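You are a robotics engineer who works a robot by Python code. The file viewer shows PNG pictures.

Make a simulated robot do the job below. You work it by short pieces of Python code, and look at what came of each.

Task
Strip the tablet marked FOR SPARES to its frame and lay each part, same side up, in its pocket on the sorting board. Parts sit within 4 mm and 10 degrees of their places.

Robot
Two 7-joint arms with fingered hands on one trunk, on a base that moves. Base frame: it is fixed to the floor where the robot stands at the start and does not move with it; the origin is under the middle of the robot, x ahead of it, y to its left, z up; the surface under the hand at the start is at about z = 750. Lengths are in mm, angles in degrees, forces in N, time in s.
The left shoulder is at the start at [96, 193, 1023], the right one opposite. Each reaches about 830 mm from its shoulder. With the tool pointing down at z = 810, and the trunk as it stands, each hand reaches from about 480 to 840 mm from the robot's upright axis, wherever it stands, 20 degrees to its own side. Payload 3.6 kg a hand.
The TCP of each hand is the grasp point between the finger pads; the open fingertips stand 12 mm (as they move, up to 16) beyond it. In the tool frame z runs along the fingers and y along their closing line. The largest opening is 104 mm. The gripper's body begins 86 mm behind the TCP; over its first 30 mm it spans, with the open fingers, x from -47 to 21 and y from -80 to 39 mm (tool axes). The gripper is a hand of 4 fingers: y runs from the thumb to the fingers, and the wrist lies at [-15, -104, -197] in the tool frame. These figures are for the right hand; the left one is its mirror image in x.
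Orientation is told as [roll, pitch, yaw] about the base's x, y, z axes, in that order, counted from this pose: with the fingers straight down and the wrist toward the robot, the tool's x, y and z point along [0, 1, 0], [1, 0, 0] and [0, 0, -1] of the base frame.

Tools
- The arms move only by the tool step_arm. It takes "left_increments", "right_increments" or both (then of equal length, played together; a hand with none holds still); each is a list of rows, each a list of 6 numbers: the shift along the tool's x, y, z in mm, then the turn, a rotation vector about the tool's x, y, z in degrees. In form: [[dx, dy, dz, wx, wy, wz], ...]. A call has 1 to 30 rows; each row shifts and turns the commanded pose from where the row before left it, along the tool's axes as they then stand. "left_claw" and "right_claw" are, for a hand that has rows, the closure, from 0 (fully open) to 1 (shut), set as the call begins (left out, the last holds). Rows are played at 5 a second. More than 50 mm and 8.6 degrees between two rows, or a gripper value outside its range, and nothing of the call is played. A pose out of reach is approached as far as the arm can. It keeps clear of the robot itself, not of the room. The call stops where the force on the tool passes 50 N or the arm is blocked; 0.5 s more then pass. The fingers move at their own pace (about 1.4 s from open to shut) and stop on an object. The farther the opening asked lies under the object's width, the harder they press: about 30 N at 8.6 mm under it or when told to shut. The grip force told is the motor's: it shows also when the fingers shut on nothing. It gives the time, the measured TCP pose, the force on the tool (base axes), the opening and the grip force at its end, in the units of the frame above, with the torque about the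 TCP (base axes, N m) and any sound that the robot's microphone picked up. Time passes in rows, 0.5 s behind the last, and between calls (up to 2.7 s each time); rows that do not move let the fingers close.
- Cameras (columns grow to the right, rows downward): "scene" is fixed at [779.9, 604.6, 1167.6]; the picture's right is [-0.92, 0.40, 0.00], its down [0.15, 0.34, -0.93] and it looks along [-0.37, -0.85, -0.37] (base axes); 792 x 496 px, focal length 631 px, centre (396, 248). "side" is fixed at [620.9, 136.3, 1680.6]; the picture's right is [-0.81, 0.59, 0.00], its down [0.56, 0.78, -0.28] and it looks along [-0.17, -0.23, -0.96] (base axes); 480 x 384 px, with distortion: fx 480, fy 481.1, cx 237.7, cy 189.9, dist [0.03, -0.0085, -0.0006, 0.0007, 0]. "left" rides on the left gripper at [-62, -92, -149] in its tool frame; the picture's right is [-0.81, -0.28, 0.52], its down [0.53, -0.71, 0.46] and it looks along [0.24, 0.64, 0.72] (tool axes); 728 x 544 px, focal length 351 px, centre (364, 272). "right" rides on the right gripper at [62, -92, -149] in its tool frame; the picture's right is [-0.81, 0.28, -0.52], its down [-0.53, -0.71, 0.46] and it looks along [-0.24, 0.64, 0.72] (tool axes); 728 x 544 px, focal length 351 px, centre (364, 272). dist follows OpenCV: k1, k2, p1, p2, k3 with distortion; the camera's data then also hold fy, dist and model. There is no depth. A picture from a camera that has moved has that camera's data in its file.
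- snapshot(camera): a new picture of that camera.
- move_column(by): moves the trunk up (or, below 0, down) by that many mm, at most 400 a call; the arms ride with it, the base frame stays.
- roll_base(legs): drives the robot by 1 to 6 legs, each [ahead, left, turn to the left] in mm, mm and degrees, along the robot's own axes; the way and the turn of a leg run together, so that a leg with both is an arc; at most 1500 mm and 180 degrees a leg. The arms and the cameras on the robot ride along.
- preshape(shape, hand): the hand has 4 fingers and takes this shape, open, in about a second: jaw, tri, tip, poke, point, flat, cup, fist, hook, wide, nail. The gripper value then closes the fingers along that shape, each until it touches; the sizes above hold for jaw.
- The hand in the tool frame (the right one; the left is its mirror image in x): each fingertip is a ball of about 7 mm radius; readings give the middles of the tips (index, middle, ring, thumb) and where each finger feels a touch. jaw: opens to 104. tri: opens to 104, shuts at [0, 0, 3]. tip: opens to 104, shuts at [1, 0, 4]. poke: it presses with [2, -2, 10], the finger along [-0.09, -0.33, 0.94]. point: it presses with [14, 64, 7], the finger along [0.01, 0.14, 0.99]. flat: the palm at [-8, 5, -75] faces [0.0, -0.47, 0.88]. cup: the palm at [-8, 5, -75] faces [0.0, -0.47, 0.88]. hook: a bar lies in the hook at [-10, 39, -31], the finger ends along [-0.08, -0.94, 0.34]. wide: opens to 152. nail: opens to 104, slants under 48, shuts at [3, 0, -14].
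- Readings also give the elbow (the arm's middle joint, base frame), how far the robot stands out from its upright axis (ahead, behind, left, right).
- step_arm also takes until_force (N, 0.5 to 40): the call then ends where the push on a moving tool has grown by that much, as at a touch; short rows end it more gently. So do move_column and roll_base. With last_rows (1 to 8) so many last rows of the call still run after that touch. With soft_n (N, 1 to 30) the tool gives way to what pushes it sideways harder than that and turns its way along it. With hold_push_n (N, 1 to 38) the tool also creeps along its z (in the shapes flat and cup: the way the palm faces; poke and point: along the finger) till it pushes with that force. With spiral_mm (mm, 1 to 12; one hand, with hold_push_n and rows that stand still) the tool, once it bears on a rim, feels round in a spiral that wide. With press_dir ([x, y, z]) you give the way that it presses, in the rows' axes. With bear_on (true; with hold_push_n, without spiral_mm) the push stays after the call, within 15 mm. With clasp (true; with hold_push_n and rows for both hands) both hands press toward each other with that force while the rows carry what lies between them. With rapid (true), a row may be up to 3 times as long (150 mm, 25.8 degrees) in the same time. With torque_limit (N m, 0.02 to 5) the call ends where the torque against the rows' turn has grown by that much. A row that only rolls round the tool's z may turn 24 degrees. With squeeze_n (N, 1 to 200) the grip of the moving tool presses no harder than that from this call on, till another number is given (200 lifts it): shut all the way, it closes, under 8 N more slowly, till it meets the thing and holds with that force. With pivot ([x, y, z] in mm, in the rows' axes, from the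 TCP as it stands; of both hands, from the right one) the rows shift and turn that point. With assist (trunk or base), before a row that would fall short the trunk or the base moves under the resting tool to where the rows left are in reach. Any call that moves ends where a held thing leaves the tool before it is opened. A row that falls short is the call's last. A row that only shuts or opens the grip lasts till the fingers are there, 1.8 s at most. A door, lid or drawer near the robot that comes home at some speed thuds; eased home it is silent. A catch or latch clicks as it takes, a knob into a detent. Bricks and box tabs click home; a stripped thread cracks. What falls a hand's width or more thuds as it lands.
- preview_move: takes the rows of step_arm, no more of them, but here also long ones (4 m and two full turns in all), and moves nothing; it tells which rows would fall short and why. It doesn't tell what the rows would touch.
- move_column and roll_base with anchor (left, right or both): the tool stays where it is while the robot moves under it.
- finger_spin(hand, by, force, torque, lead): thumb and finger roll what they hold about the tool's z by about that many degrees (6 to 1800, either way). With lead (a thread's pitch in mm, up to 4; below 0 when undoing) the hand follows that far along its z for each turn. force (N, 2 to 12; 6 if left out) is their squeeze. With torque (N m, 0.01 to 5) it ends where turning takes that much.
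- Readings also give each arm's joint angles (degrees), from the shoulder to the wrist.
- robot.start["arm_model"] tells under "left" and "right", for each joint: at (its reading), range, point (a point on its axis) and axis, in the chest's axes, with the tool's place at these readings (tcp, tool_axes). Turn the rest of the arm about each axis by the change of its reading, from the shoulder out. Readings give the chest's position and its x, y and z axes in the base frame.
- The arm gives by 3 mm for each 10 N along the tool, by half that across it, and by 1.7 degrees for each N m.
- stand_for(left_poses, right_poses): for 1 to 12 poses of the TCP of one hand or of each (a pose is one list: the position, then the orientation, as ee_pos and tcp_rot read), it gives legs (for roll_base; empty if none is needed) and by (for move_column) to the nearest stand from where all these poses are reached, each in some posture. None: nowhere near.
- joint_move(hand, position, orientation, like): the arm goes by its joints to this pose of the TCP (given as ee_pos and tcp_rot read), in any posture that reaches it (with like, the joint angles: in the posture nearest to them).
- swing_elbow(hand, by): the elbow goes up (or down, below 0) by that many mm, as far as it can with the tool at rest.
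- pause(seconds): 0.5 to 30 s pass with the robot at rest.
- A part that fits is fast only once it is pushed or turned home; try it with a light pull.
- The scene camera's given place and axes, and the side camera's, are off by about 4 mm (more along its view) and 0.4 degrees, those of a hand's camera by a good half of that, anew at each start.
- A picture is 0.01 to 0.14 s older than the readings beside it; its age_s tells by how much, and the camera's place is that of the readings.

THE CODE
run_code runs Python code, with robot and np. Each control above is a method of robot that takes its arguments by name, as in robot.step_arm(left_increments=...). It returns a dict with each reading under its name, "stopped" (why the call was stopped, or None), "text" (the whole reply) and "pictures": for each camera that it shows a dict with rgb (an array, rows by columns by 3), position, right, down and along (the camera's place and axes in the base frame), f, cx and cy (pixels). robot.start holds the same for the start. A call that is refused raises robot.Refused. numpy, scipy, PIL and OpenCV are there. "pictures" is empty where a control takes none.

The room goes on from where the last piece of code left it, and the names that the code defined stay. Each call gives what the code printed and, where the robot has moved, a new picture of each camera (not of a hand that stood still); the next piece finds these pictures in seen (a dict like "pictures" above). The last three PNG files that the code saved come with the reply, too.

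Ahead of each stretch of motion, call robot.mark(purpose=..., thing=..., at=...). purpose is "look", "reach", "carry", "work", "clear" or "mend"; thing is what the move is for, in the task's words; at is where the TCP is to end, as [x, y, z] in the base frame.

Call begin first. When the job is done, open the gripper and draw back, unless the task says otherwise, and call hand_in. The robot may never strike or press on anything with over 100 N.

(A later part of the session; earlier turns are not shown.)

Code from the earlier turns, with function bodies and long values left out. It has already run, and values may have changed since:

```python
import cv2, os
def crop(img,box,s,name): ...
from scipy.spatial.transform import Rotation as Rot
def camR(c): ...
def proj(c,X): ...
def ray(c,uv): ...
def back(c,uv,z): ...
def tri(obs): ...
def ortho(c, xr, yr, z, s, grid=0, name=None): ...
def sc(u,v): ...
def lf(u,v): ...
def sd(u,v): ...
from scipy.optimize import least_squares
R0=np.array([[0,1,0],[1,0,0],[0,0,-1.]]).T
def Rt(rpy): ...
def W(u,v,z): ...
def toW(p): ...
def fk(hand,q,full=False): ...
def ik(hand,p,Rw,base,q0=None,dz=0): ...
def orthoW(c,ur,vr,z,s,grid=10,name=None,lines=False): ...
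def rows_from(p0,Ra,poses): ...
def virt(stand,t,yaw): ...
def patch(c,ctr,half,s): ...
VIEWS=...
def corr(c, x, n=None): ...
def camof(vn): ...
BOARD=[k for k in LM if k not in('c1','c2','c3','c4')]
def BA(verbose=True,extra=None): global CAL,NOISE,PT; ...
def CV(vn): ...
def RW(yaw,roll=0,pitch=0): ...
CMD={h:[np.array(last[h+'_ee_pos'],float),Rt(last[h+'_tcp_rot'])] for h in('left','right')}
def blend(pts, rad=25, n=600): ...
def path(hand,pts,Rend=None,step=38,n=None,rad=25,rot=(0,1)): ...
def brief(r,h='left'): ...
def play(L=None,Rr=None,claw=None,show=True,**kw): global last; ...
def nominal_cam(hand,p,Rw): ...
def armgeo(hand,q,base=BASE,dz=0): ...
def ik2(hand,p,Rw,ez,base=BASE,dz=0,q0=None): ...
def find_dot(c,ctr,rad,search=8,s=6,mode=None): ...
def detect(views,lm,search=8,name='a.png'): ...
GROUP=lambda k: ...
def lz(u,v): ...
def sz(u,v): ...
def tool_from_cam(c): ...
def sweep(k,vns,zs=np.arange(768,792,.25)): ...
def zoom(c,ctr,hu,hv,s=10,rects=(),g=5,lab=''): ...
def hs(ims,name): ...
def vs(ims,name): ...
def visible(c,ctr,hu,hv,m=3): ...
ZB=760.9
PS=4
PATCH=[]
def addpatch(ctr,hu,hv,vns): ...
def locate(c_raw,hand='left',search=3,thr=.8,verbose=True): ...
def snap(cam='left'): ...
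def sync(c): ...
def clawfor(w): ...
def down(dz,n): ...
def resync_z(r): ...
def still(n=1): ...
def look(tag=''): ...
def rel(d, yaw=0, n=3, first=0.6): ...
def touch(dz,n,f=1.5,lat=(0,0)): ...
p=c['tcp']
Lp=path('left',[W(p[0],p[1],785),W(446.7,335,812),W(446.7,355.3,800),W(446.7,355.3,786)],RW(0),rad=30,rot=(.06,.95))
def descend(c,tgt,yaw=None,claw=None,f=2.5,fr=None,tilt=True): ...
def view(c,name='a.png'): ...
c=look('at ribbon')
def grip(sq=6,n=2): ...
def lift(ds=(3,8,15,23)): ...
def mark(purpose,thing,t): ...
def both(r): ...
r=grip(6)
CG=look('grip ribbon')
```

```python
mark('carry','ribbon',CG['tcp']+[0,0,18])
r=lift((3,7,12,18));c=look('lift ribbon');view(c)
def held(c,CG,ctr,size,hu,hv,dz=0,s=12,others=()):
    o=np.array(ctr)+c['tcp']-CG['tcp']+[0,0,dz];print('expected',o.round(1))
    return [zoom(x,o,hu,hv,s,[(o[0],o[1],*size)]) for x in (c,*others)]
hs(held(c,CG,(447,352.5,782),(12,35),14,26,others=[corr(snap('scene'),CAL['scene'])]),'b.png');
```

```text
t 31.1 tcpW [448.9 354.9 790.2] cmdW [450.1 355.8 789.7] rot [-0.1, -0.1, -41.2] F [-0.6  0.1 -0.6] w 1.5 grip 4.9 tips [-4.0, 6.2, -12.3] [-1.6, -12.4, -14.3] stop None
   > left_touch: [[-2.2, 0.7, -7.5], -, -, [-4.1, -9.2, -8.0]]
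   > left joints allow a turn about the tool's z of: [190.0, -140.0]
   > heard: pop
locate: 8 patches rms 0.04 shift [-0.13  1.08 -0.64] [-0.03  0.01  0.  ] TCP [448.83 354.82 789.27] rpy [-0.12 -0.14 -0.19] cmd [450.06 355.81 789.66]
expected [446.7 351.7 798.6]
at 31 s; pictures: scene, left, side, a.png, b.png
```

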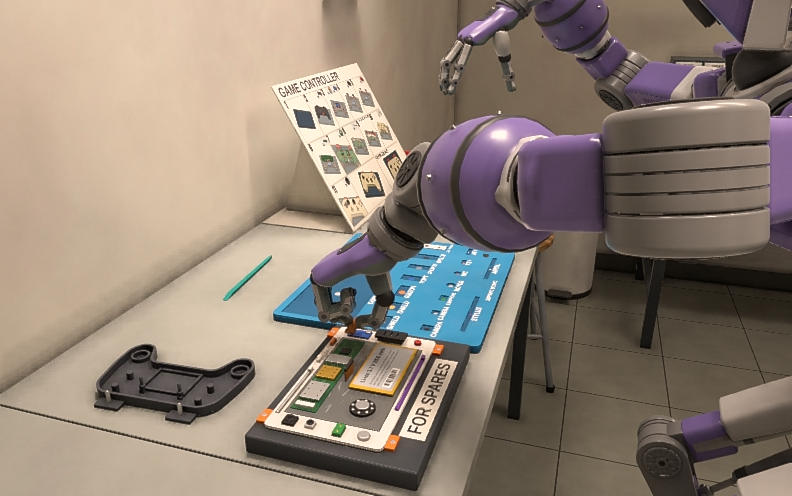

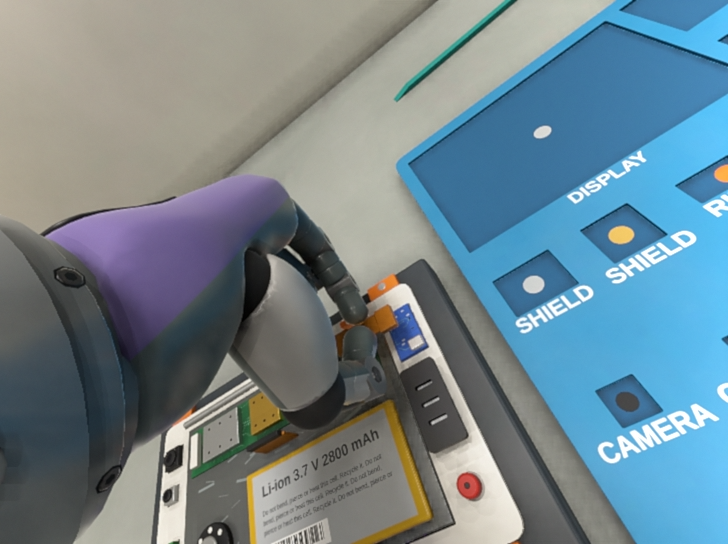

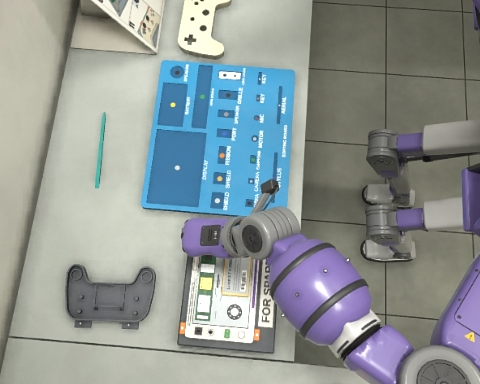

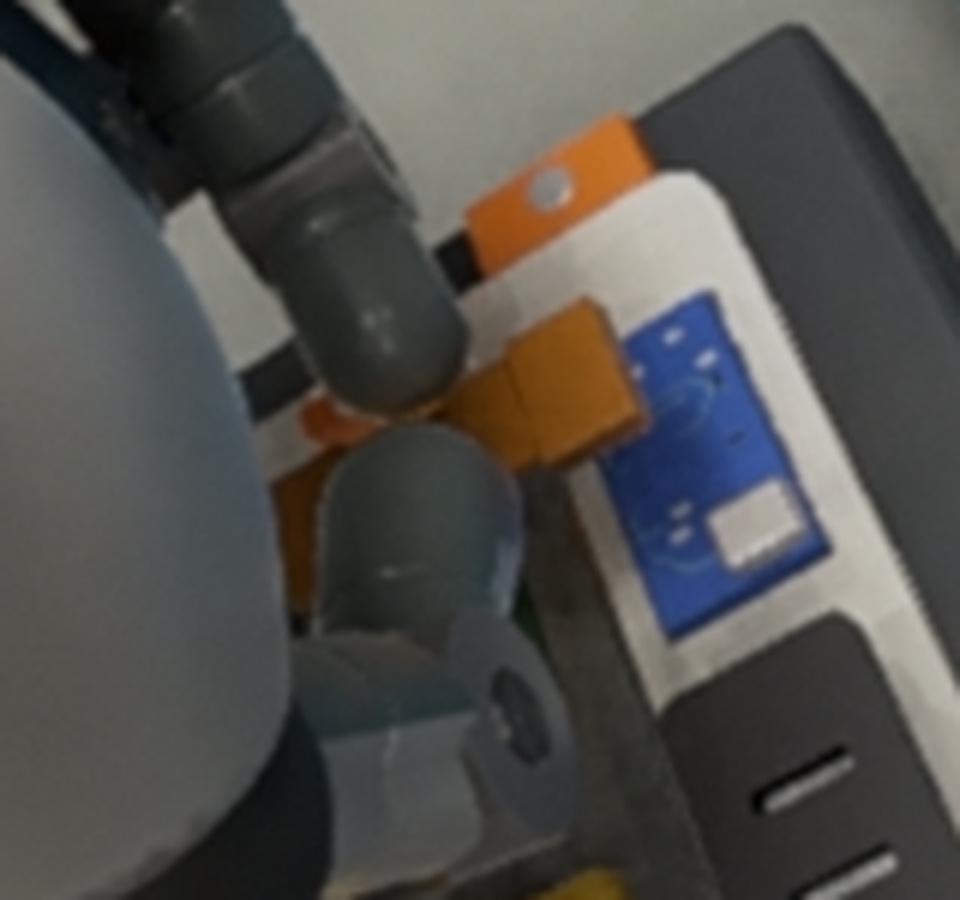

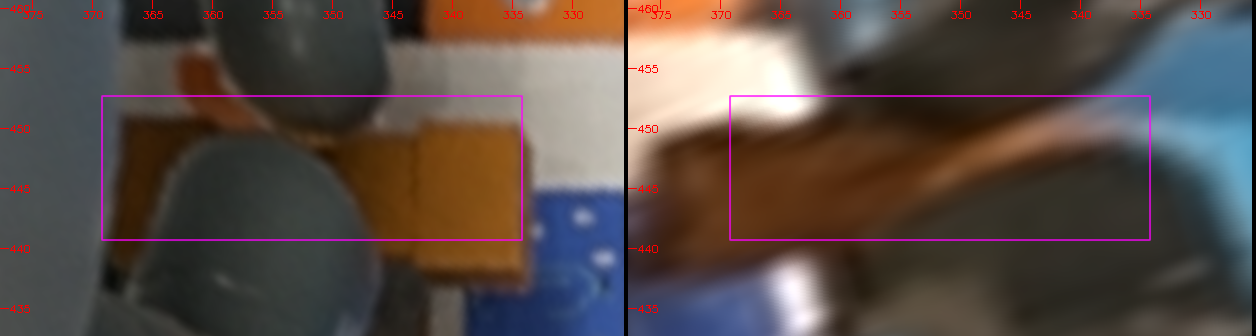

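```python
PK={k:np.array(PT[k][:2]) for k in BOARD}
def carry(name,tg,zh,yaw,c,zc=None,via=None):
    sync(c);p=c['tcp'];mark('carry',name,(tg[0],tg[1],zh-6))
    zc=zc or max(p[2]+6,796)
    d=np.array(tg[:2])-p[:2];d/=np.linalg.norm(d)
    pts=via or [W(p[0]+8*d[0],p[1]+8*d[1],zc),W(tg[0]-10*d[0],tg[1]-10*d[1],min(zc,zh+28)),W(*tg[:2],zh+10)]
    r=play(path('left',pts+[W(*tg[:2],zh)],RW(yaw),rad=30,step=34,rot=(.05,.9)))
    return look('hover '+name)
def stereo(c,ctr,size,hu,hv,s=12,name='b.png',extra=()):
    cr=locate(snap('right'),'right',verbose=False);rs=[(ctr[0],ctr[1],*size)]+list(extra)
    sl=lambda x:((np.array(ctr[:2])-toW(x['position'])[:2])/(x['position'][2]-ctr[2])).round(2)
    print('slopes L',sl(c),'R',sl(cr),'ctr',np.round(ctr,2))
    ims=[zoom(x,ctr,hu,hv,s,rs,lab=n) for x,n in ((c,'left'),(cr,'right'))]
    (hs if hv*s*2<=660 else vs)(ims,name);return cr
off=np.array([-3.1,-3.0,7.3])
c=carry('ribbon',PK['ribbon']-off[:2],762,0,c)
cr=stereo(c,c['tcp']+off,(12,35),14,26);view(c)
```

```text
t 33.4 tcpW [445.  176.8 762. ] cmdW [444.  176.6 762. ] rot [0.4, 0.1, -40.6] F [-0.7 -1.   0. ] w 1.4 grip 4.8 tips [-4.0, 6.2, -12.3] [-1.6, -12.4, -14.3] stop None
   > left_touch: [[-2.4, 1.4, -7.4], -, -, [-4.7, -8.9, -8.2]]
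   > left joints allow a turn about the tool's z of: [40.0, -120.0]
locate: 17 patches rms 0.13 shift [-1.55  1.37 -0.22] [ 0.12 -0.02  0.02] TCP [445.19 176.65 761.4 ] rpy [0.3  0.06 0.33] cmd [444.   176.57 762.  ]
slopes L [0.65 0.43] R [0.39 0.84] ctr [442.09 173.65 768.7 ]
at 33 s; pictures: scene, left, side, b.png, a.png
```

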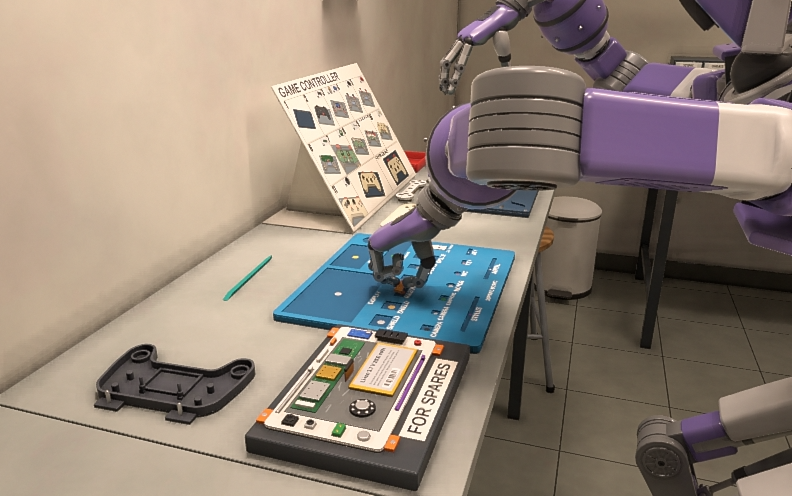

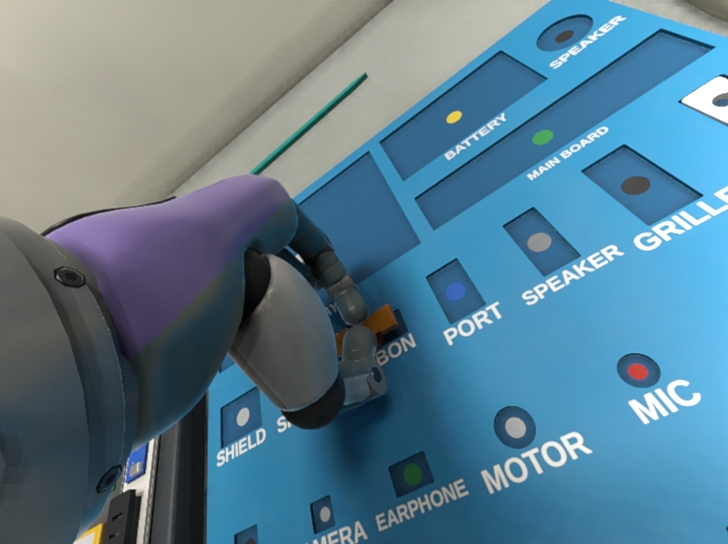

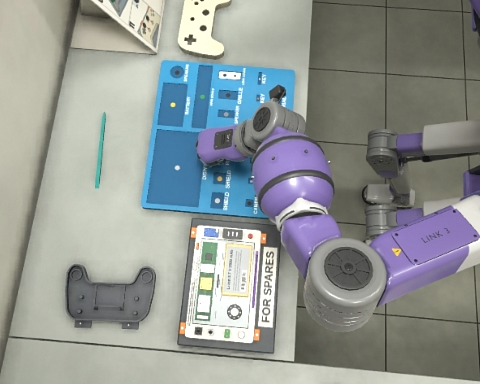

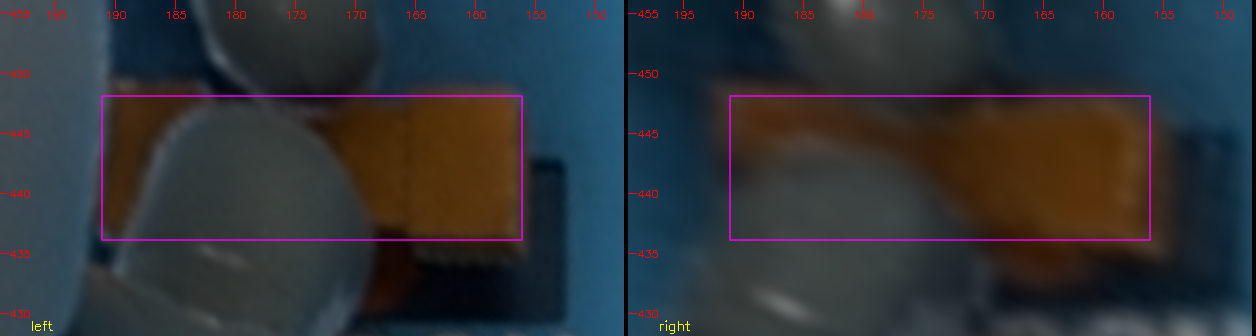

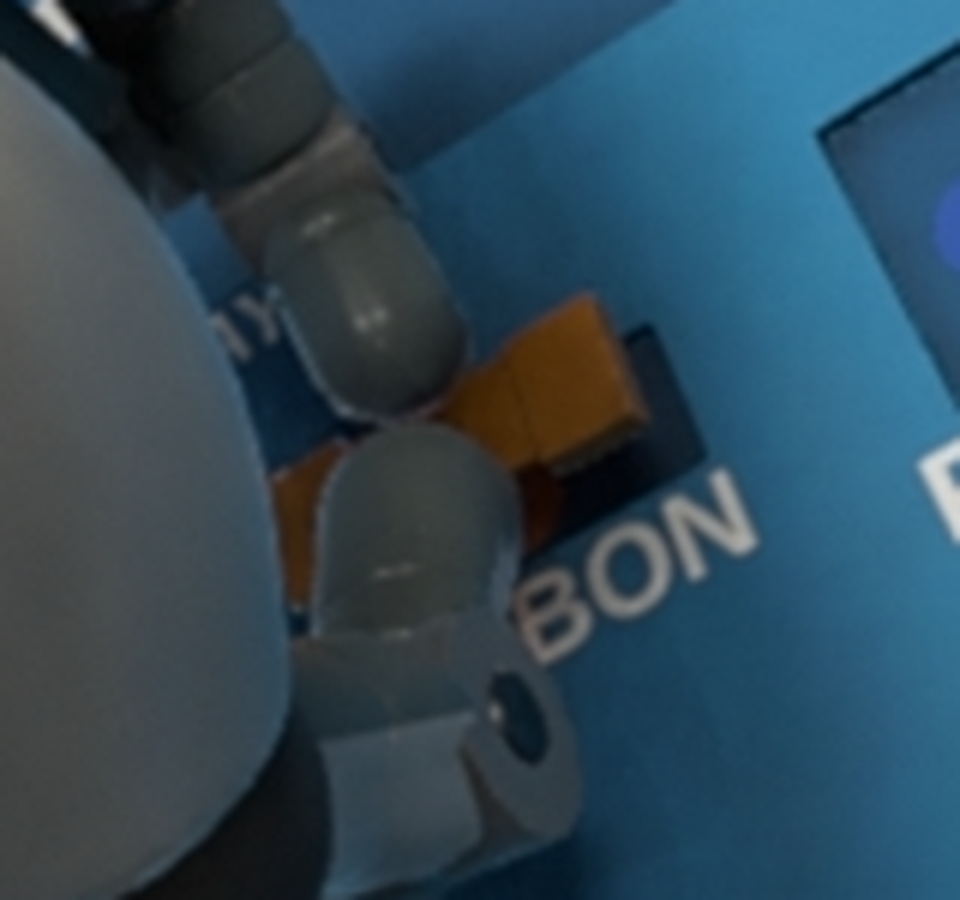

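```python
off=np.array([442.5,174.0,769.2])-c['tcp']
r=play(rel((-1.6,-.4,-3.6),1.0,2,first=.5))
c=look('low ribbon');print('err',(c['tcp']+off)[:2]-PK['ribbon'])
cr=stereo(c,(*PK['ribbon'],c['tcp'][2]+off[2]),(12,35),14,26)
```

```text
t 34.1 tcpW [442.4 176.5 759.2] cmdW [442.4 176.2 758.4] rot [0.4, 0.0, -39.8] F [ 0.6 -1.2 -0.3] w 1.4 grip 4.7 tips [-4.0, 6.2, -12.3] [-1.6, -12.4, -14.3] stop None
   > left_touch: [[-2.7, 1.0, -7.8], -, -, [-5.5, -8.9, -7.7]]
   > left joints allow a turn about the tool's z of: [50.0, -120.0]
locate: 18 patches rms 0.13 shift [-0.38  1.32 -0.36] [ 0.03 -0.03  0.01] TCP [443.09 176.53 758.45] rpy [0.31 0.01 1.15] cmd [442.4  176.17 758.4 ]
err [-0.50857537  0.31158431]
slopes L [0.65 0.44] R [0.38 0.84] ctr [440.9  173.57 766.25]
at 34 s; pictures: scene, side, b.png
```

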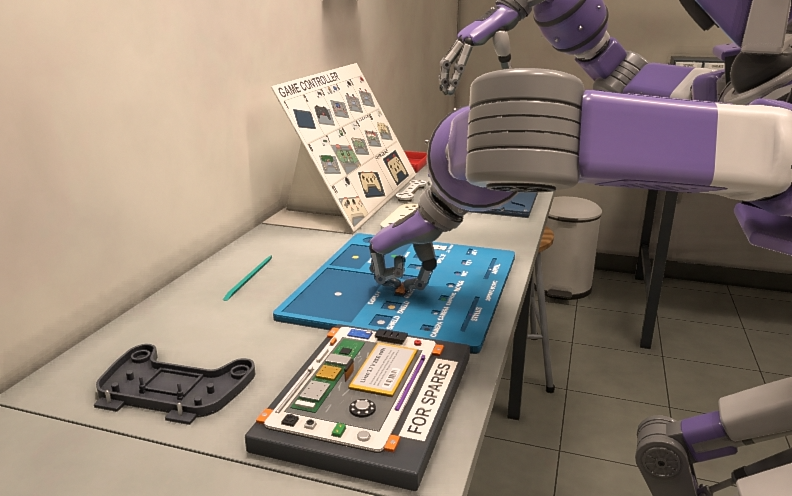

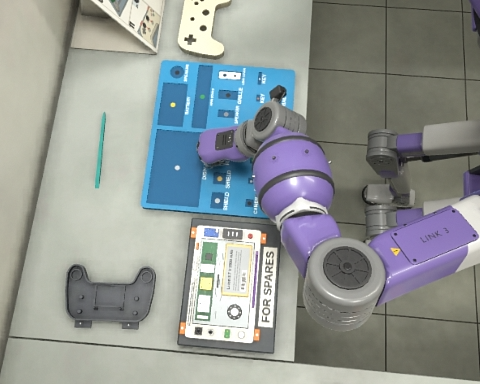

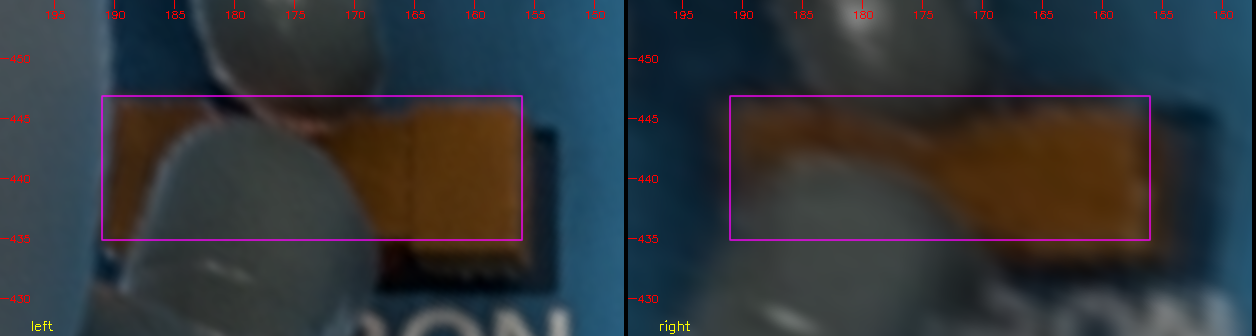

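```python
r=touch(4.8,6,2.0,(.45,-.2))
c=look('touch ribbon');print('err',(c['tcp']+off)[:2]-PK['ribbon'])
if c['tcp'][2]<755.4:
    mark('clear','ribbon',c['tcp'])
    r=play(still(1),claw=clawfor(13));c=look('open')
cr=stereo(c,(*PK['ribbon'],761.8),(12,35),14,26)
```

```text
t 36.0 tcpW [443.9 176.4 755.7] cmdW [442.9 176.  753.6] rot [0.4, 0.1, -39.9] F [-0.9 -0.3 -0.2] w 1.4 grip 5.1 tips [-4.0, 6.2, -12.3] [-1.6, -12.4, -14.3] stop stopped in row 6 (left hand): the force on the tool changed by as much as was asked; the commanded pose now lies on the row's line, as far along as the tool got
   > left_touch: [[-2.1, 1.5, -7.9], -, -, [-5.5, -8.6, -8.4]]
   > left joints allow a turn about the tool's z of: [50.0, -120.0]
   > stopped in row 6 (left hand): the force on the tool changed by as much as was asked; the commanded pose now lies on the row's line, as far along as the tool got
locate: 17 patches rms 0.14 shift [-0.55  1.24 -1.03] [ 0.04 -0.02 -0.  ] TCP [443.8  176.52 754.91] rpy [0.29 0.04 1.13] cmd [442.85 175.97 753.6 ]
err [0.19982156 0.29583309]
t 37.1 tcpW [444.  176.4 755.6] cmdW [442.9 176.  753.6] rot [0.4, 0.1, -39.9] F [0.4 0.2 0.7] w 11.1 grip 0.1 tips [-2.9, 12.1, -14.0] [-2.3, -16.3, -14.7] stop None
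   > left_mean force: [-0.05, -0.05, 0.39]
   > left joints allow a turn about the tool's z of: [50.0, -120.0]
locate: 15 patches rms 0.13 shift [-0.57  1.26 -1.04] [ 0.04 -0.02 -0.  ] TCP [443.84 176.47 754.8 ] rpy [0.3  0.05 1.12] cmd [442.85 175.97 753.6 ]
slopes L [0.64 0.44] R [0.38 0.83] ctr [440.9  173.57 761.8 ]
at 37 s; pictures: scene, left, side, b.png
```

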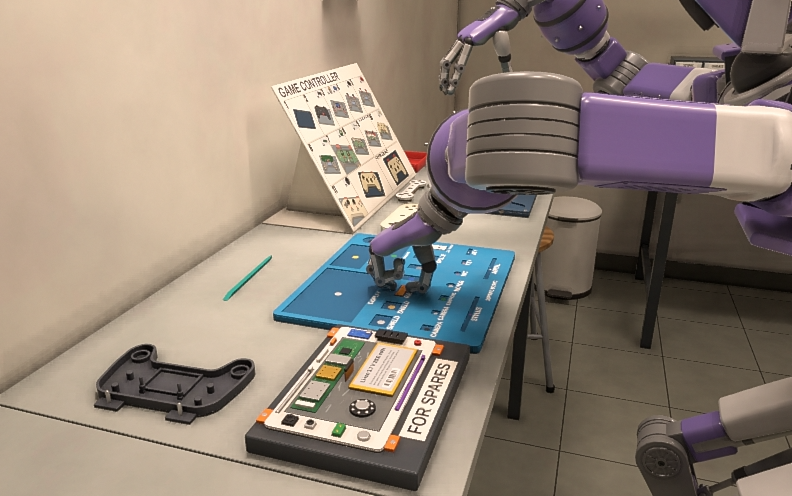

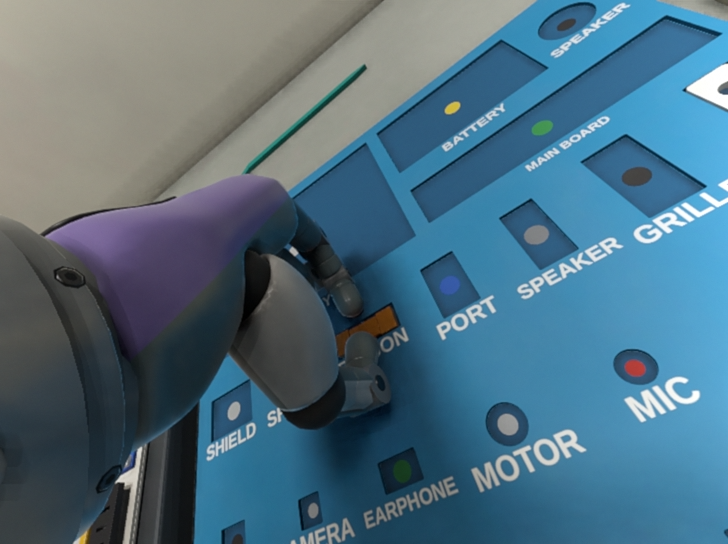

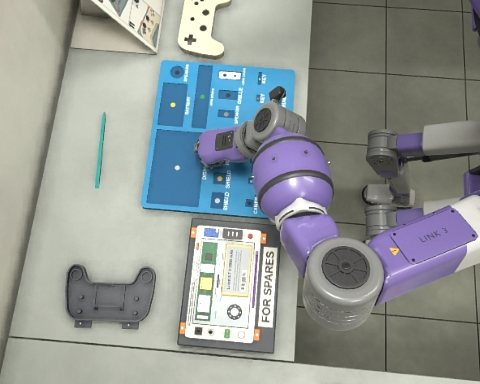

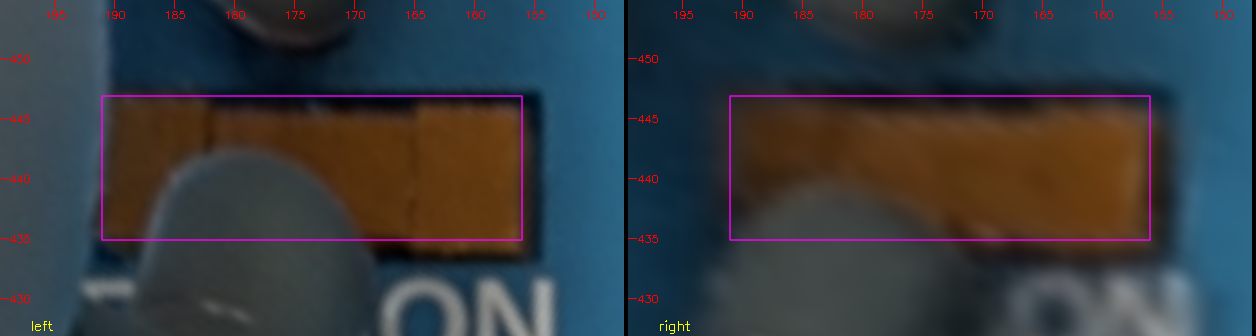

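```python
L3=locate(VIEWS['left3'],verbose=False)
rects=[(445,470.5,22,30),(445,434.5,22,22),(445.3,406.8,26,15),(445.3,429,28,144),(422.3,429,1,22)]
vs([zoom(x,(440,429,782.6),22,78,8,rects) for x in (CV('left0'),CV('right0'),L3)],'a.png')
hs([zoom(CV('left1'),(441,246,ZB),18,45,7,[(*PK['sh1'],24.4,32.4),(*PK['sh2'],24.4,24.4)]),zoom(CV('right1'),(494.8,45.7,ZB),20,80,4,[(*PK['main'],30.4,146.4)])],'b.png');
```

```text
at 37 s; pictures: a.png, b.png
```

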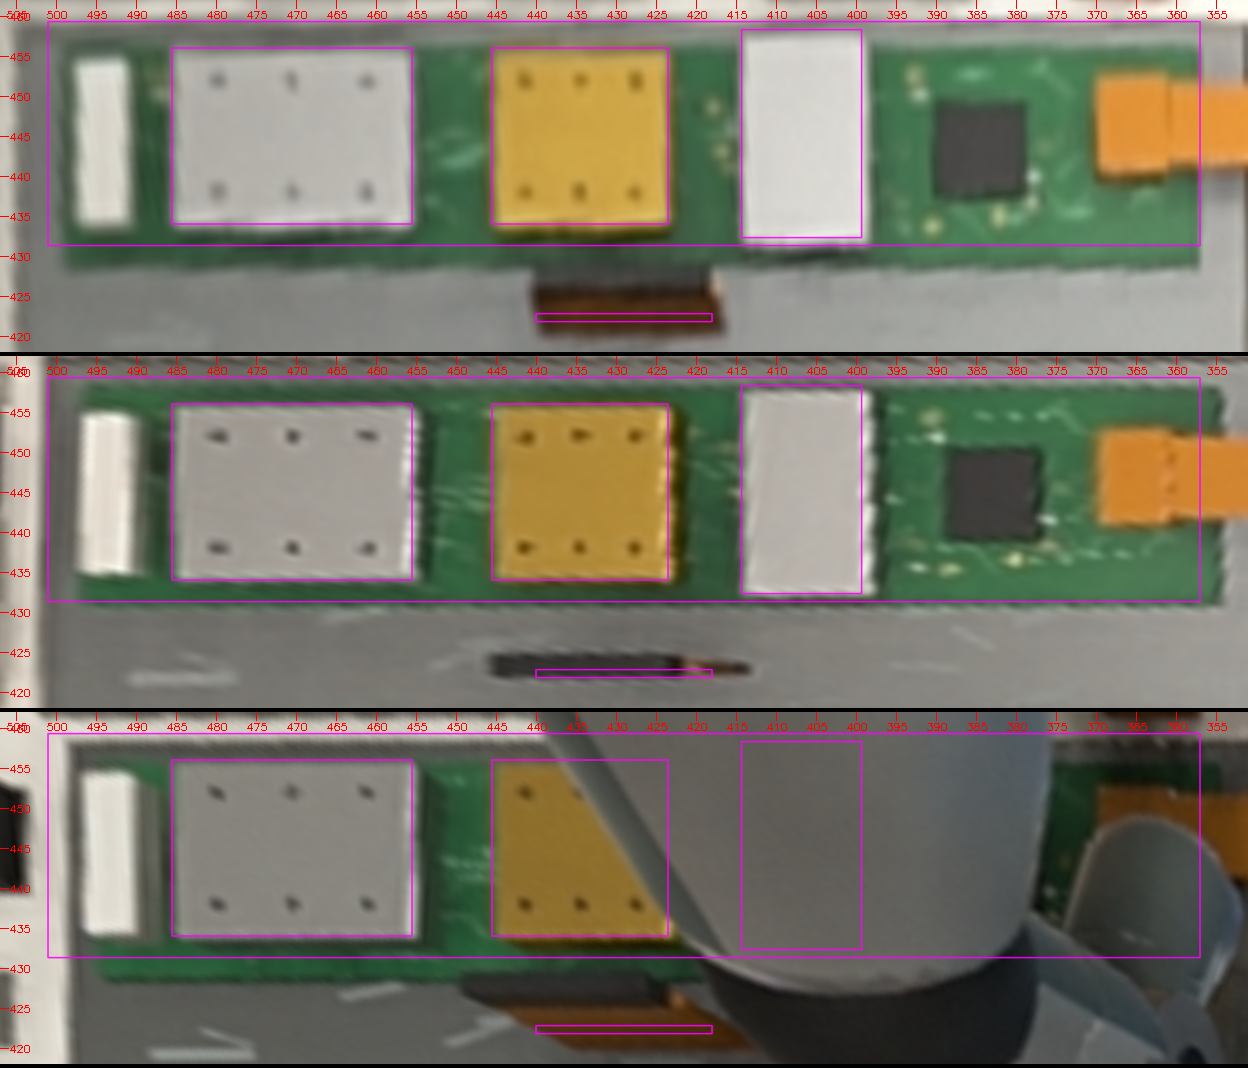

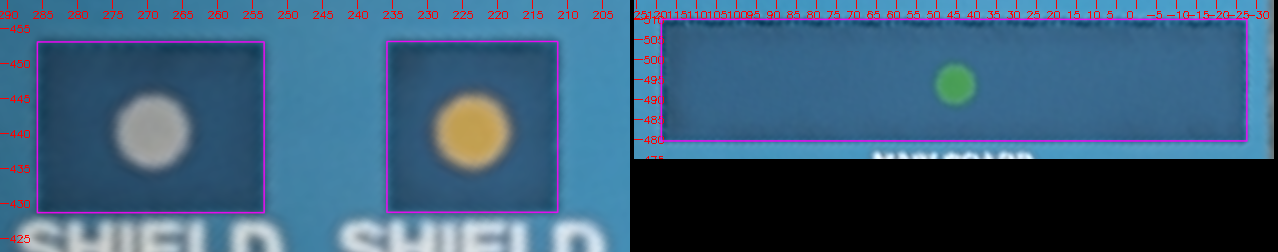

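```python
def approach(name,tg,yaw,w,c,zh=None,zc=803,check=True):
    sync(c);p=c['tcp'];zh=zh or tg[2]+12;mark('reach',name,tg)
    d=np.array(tg[:2])-p[:2];dist=np.linalg.norm(d);d/=dist
    Lp=path('left',[W(p[0],p[1],p[2]+22),W(*(p[:2]+d*min(60,dist*.4)),zc),W(tg[0]-8*d[0],tg[1]-8*d[1],zc+2),W(*tg[:2],zh+6),W(*tg[:2],zh)],RW(yaw),rad=25,rot=(.08,.92))
    if check:
        t=robot.preview_move(left_increments=rows_from(*CMD['left'],Lp))['text'].split('\n')[0]
        if 'every row' not in t: print(t);raise RuntimeError('reach')
    r=play(Lp,claw=clawfor(w));print(r['left_joint angles'],toW(r['left_elbow']).round())
    return look('hover '+name)
tg=(446,472.4,772.6)
c=approach('silver shield',tg,0,24,c)
r=descend(c,tg,0,f=2.2);c=look('at sh1');view(c)
```

```text
t 39.9 tcpW [444.5 471.7 785.4] cmdW [446.  472.4 784.6] rot [0.0, 0.4, -41.1] F [ 0.5  0.4 -0.1] w 24.7 grip 0.0 tips [-1.8, 19.8, -14.2] [-1.5, -20.0, -15.8] stop None
   > left joints allow a turn about the tool's z of: [130.0, -170.0]
[144.5, 76.9, -116.7, 104.9, 69.8, -48.3, 37.3] [  79.  593. 1037.]
locate: 0 patches rms 0 shift [0. 0. 0.] [0. 0. 0.] TCP [446.61 469.7  785.38] rpy [-0.11  0.38 -0.12] cmd [446.  472.4 784.6]
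t 41.3 tcpW [444.4 475.2 773.1] cmdW [445.4 475.1 771.8] rot [0.1, -0.1, -41.0] F [-0.2  0.6  1.3] w 24.7 grip 0.1 tips [-1.8, 18.4, -13.0] [-1.5, -20.0, -15.8] stop None
   > left_touch: [[-6.5, 21.2, -8.0], -, -, -]
   > left joints allow a turn about the tool's z of: [130.0, -170.0]
locate: 0 patches rms 0 shift [0. 0. 0.] [0. 0. 0.] TCP [446.93 474.05 772.43] rpy [ 0.11 -0.13 -0.06] cmd [445.39 475.1  771.82]
at 41 s; pictures: scene, left, side, a.png
```

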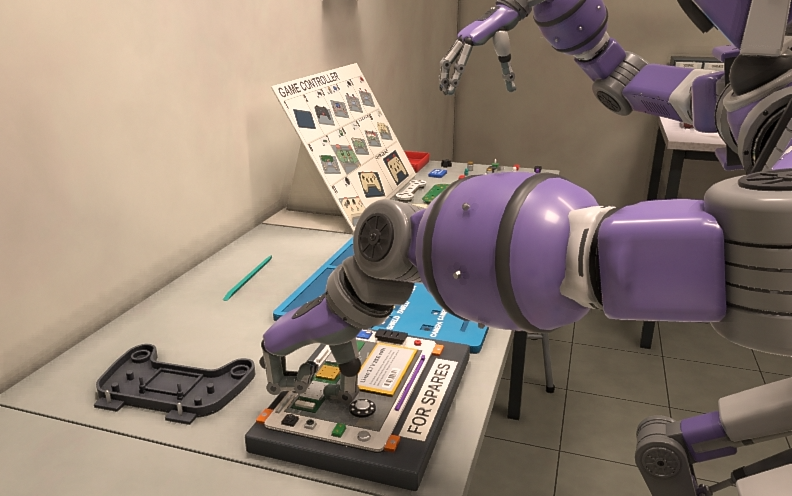

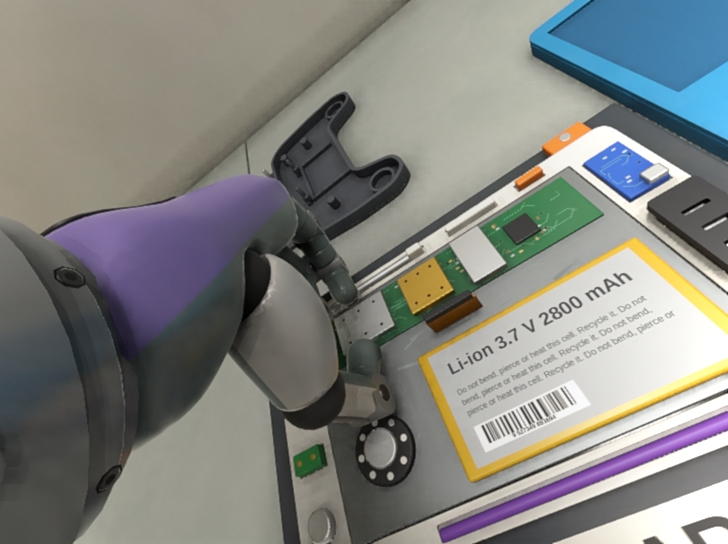

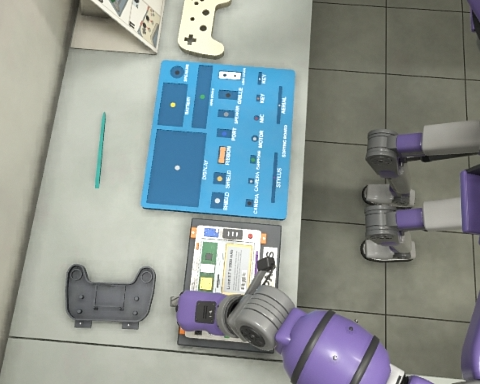

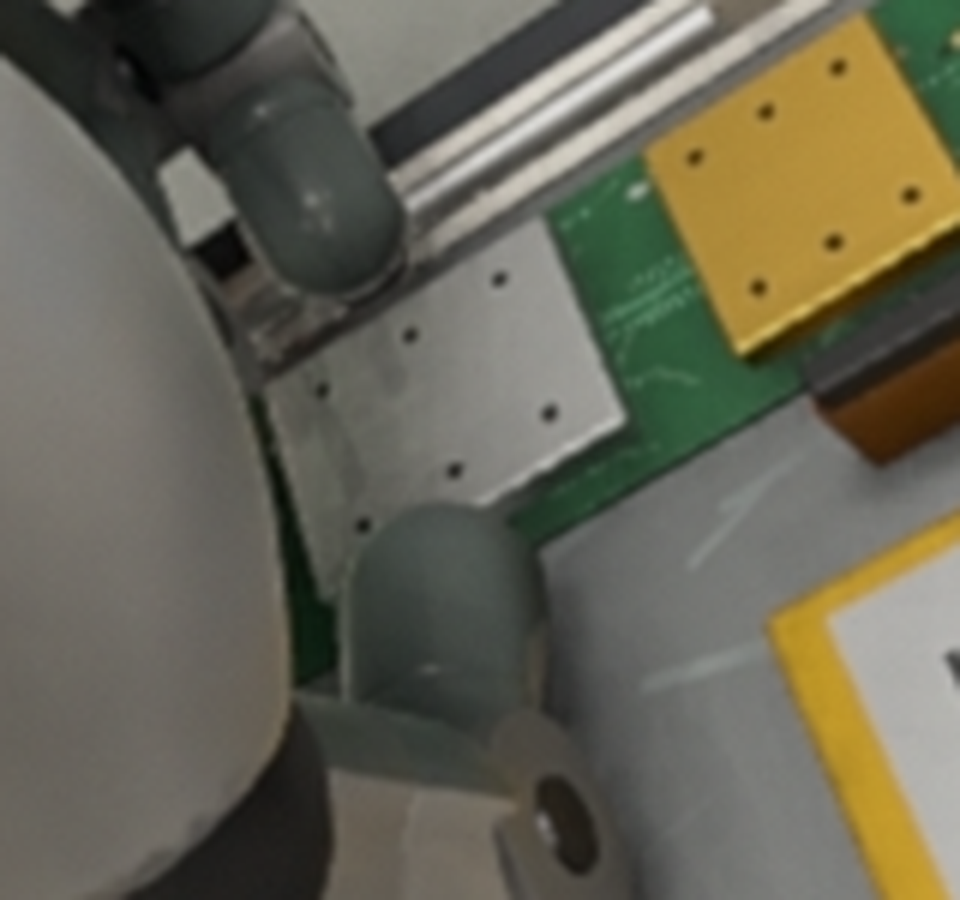

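```python
def addp(ctr,hu,hv,cam,tag='x'):
    t=orthoW(cam,(ctr[0]-hu,ctr[0]+hu),(ctr[1]-hv,ctr[1]+hv),ctr[2],PS,0)[...,0].astype(np.float32);PATCH.append((ctr,hu,hv,t,tag))
def droppatch(tag):
    PATCH[:]=[p for p in PATCH if p[4]!=tag]
l0=CV('left0');l2=CV('left2')
for v in (432,412,392,373): addp((402,v,781.5),5,9,l0,'battery')
addp((376,430,781.5),6,14,l0,'battery')
addp((388,480.5,781),15,15,l2,'spk')
for v in range(372,495,20): addp((336.5,v,771.4),5,10,l0,'label')
addp((445,434.4,782.6),10,10,l0,'sh2');addp((445,470.4,782.6),10,13,l0,'sh1')
addp((397.8,519.1,780.3),4,6.5,l2,'ear')
addp((445,384.5,779.7),9,9,l0,'main')
import inspect
def locate(c_raw,hand='left',search=4,thr=.8,verbose=True):
    c=corr(c_raw,CAL[hand]);obs=[];tags=[]
    for ctr,hu,hv,t,n in PATCH:
        if not visible(c,ctr,hu,hv): continue
        dv=W(*ctr)-c['position'];dist=np.linalg.norm(dv)
        if dist>520 or -dv[2]/dist<.42: continue
        im=orthoW(c,(ctr[0]-hu-search,ctr[0]+hu+search),(ctr[1]-hv-search,ctr[1]+hv+search),ctr[2],PS,0)[...,0].astype(np.float32)
        m=cv2.matchTemplate(cv2.GaussianBlur(im,(0,0),2),cv2.GaussianBlur(t,(0,0),1.2),cv2.TM_CCOEFF_NORMED);i,j=np.unravel_index(m.argmax(),m.shape)
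        if m[i,j]<thr or min(i,j)==0 or i==m.shape[0]-1 or j==m.shape[1]-1: continue
        di=.5*(m[i-1,j]-m[i+1,j])/(m[i-1,j]-2*m[i,j]+m[i+1,j]);dj=.5*(m[i,j-1]-m[i,j+1])/(m[i,j-1]-2*m[i,j]+m[i,j+1])
        obs.append((W(*ctr),proj(c,W(ctr[0]+search-(i+di)/PS,ctr[1]+search-(j+dj)/PS,ctr[2]))));tags.append(n)
    n=np.zeros(6);rms=0
    if obs:
        X=np.array([o[0] for o in obs]);uv=np.array([o[1] for o in obs])
        for it in range(2):
            f=lambda n:np.r_[(proj(corr(c_raw,CAL[hand],n),X)-uv).ravel()/.25,n/np.array([1.2,1.2,1.,.05,.05,.05])]
            r=least_squares(f,n,loss='soft_l1',f_scale=1.5);n=r.x;e=np.abs(r.fun[:-6].reshape(-1,2)).max(1)*.25
            ok=e<1.0;rms=np.sqrt((r.fun[:-6]**2).mean())*.25
            if ok.all() or ok.sum()<2: break
            X,uv=X[ok],uv[ok]
    c=corr(c_raw,CAL[hand],n);c['np']=len(X) if obs else 0
    if verbose: print('locate:',c['np'],'patches rms',round(rms,2),'shift',toW(n[:3]).round(2),end=' ')
    if hand=='left':
        p,Rw=tool_from_cam(c);c['tcp']=toW(p);c['R']=Rw
        if verbose: print('TCP',toW(p).round(2),'rpy',np.round(Rot.from_matrix(Rw@R0.T).as_euler('xyz',degrees=True)+[0,0,41],2).tolist(),'cmd',toW(CMD['left'][0]).round(2))
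    return c
c=look('at sh1');L4=c
hs([zoom(c,(445,450,782.6),25,40,10,rects)],'a.png');
```

```text
locate: 8 patches rms 0.19 shift [-1.58  1.27 -0.49] TCP [445.36 475.27 771.93] rpy [0.09, -0.14, -0.06] cmd [445.39 475.1  771.82]
at 41 s; pictures: a.png
```

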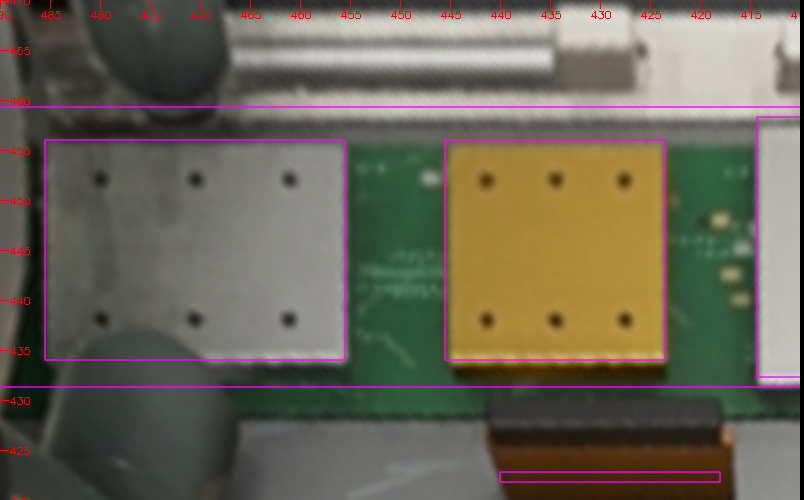

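```python
def both(r):
    t=r.get('left_touch');return bool(t) and t[0] is not None and t[3] is not None
def take(name,c,sq=6,ds=(3,7,12,18)):
    global CG
    mark('work',name,c['tcp'])
    r=grip(sq);CG=look('grip '+name)
    if not both(r): print('NOT HELD');return CG
    mark('carry',name,CG['tcp']+[0,0,ds[-1]])
    r=lift(ds);return look('lift '+name)
droppatch('sh1')
c=take('silver shield',c);view(c)
hs(held(c,CG,(445,470.4,782.6),(22,30),20,24),'b.png');
```

```text
t 42.6 tcpW [443.7 475.3 773.6] cmdW [445.4 475.1 771.8] rot [0.1, 0.0, -41.0] F [0.3 2.1 1.7] w 17.6 grip 6.4 tips [-2.4, 15.9, -14.5] [-3.3, -16.6, -15.1] stop None
   > left_mean force: [0.63, 0.16, 1.56]
   > left_touch: [[-0.8, 11.1, -8.9], -, -, [0.3, -11.7, -8.6]]
   > left joints allow a turn about the tool's z of: [130.0, -170.0]
locate: 8 patches rms 0.2 shift [-0.21  1.06 -0.06] TCP [444.69 475.31 772.44] rpy [0.15, -0.09, 0.01] cmd [445.39 475.1  771.82]
t 43.9 tcpW [444.  476.1 791.1] cmdW [445.4 475.1 789.8] rot [0.1, -0.1, -41.0] F [ 0.6 -0.2 -0.4] w 17.4 grip 6.3 tips [-3.5, 15.5, -12.9] [-2.1, -17.1, -15.3] stop None
   > left_touch: [[0.4, 11.0, -8.6], -, -, [0.7, -10.7, -6.9]]
   > left joints allow a turn about the tool's z of: [130.0, -170.0]
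   > heard: pop
locate: 8 patches rms 0.13 shift [-1.25  2.37 -0.18] TCP [444.29 474.82 790.14] rpy [0.0, -0.07, -0.1] cmd [445.39 475.1  789.82]
expected [444.6 469.9 800.3]
at 44 s; pictures: scene, left, side, a.png, b.png
```

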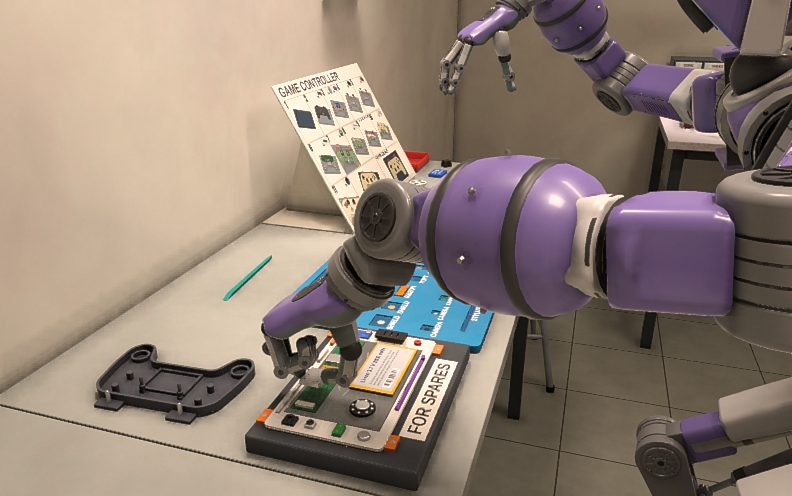

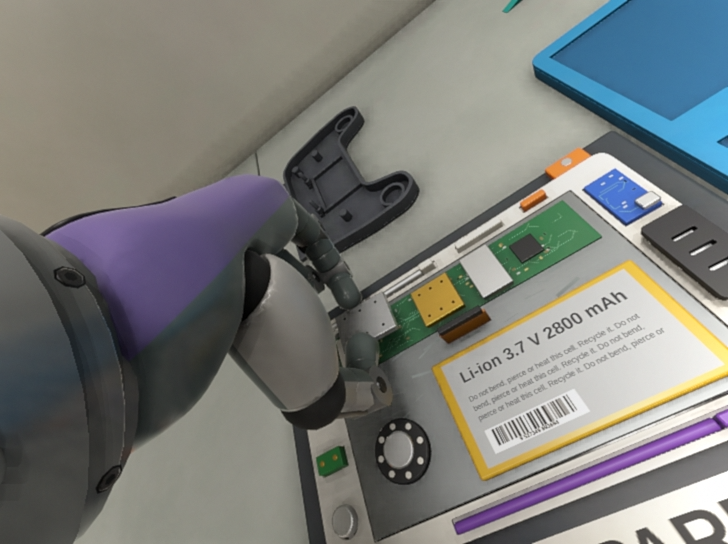

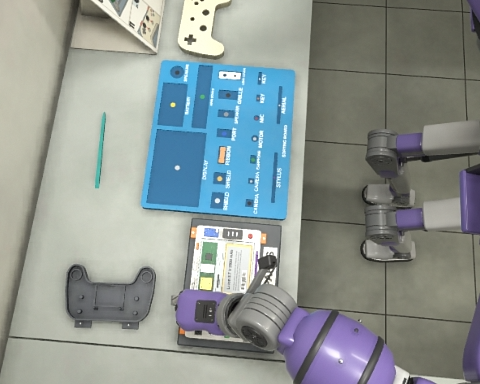

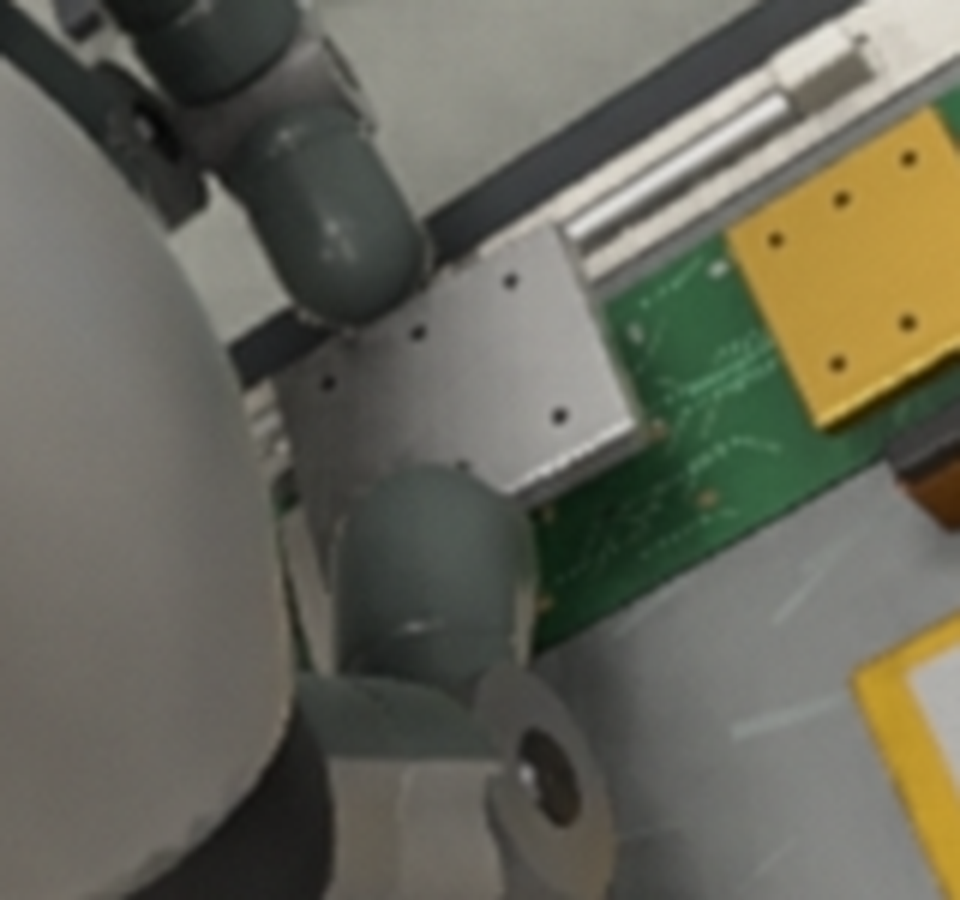

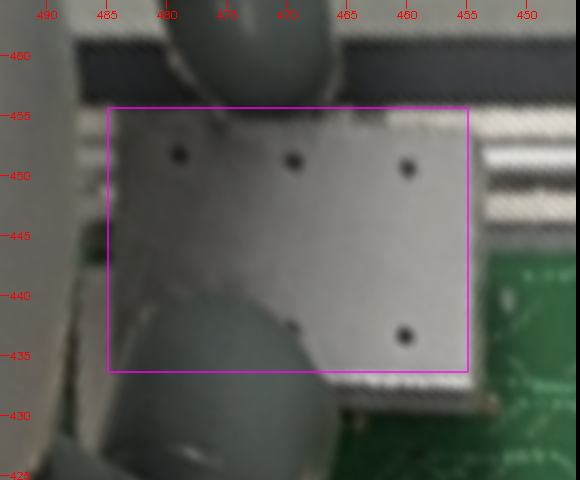

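```python
off=np.array([0.3,-4.9,9.5])
c=carry('silver shield',PK['sh1']-off[:2],760,0,c,zc=800)
cr=stereo(c,c['tcp']+off,(22,30),18,24);view(c)
```

```text
t 46.1 tcpW [442.4 274.6 759.9] cmdW [440.5 274.4 760. ] rot [0.2, -0.1, -40.4] F [ 0.9 -0.3  0.3] w 17.3 grip 5.9 tips [-3.5, 15.5, -12.9] [-2.1, -17.1, -15.3] stop None
   > left_touch: [[0.5, 10.2, -7.9], -, -, [1.8, -11.0, -7.7]]
   > left joints allow a turn about the tool's z of: [40.0, -120.0]
locate: 15 patches rms 0.08 shift [-0.75  0.69 -0.42] TCP [442.67 274.09 759.33] rpy [0.06, -0.11, 0.49] cmd [440.51 274.37 760.  ]
slopes L [0.69 0.42] R [0.39 1.08] ctr [442.97 269.19 768.83]
at 46 s; pictures: scene, left, side, b.png, a.png
```

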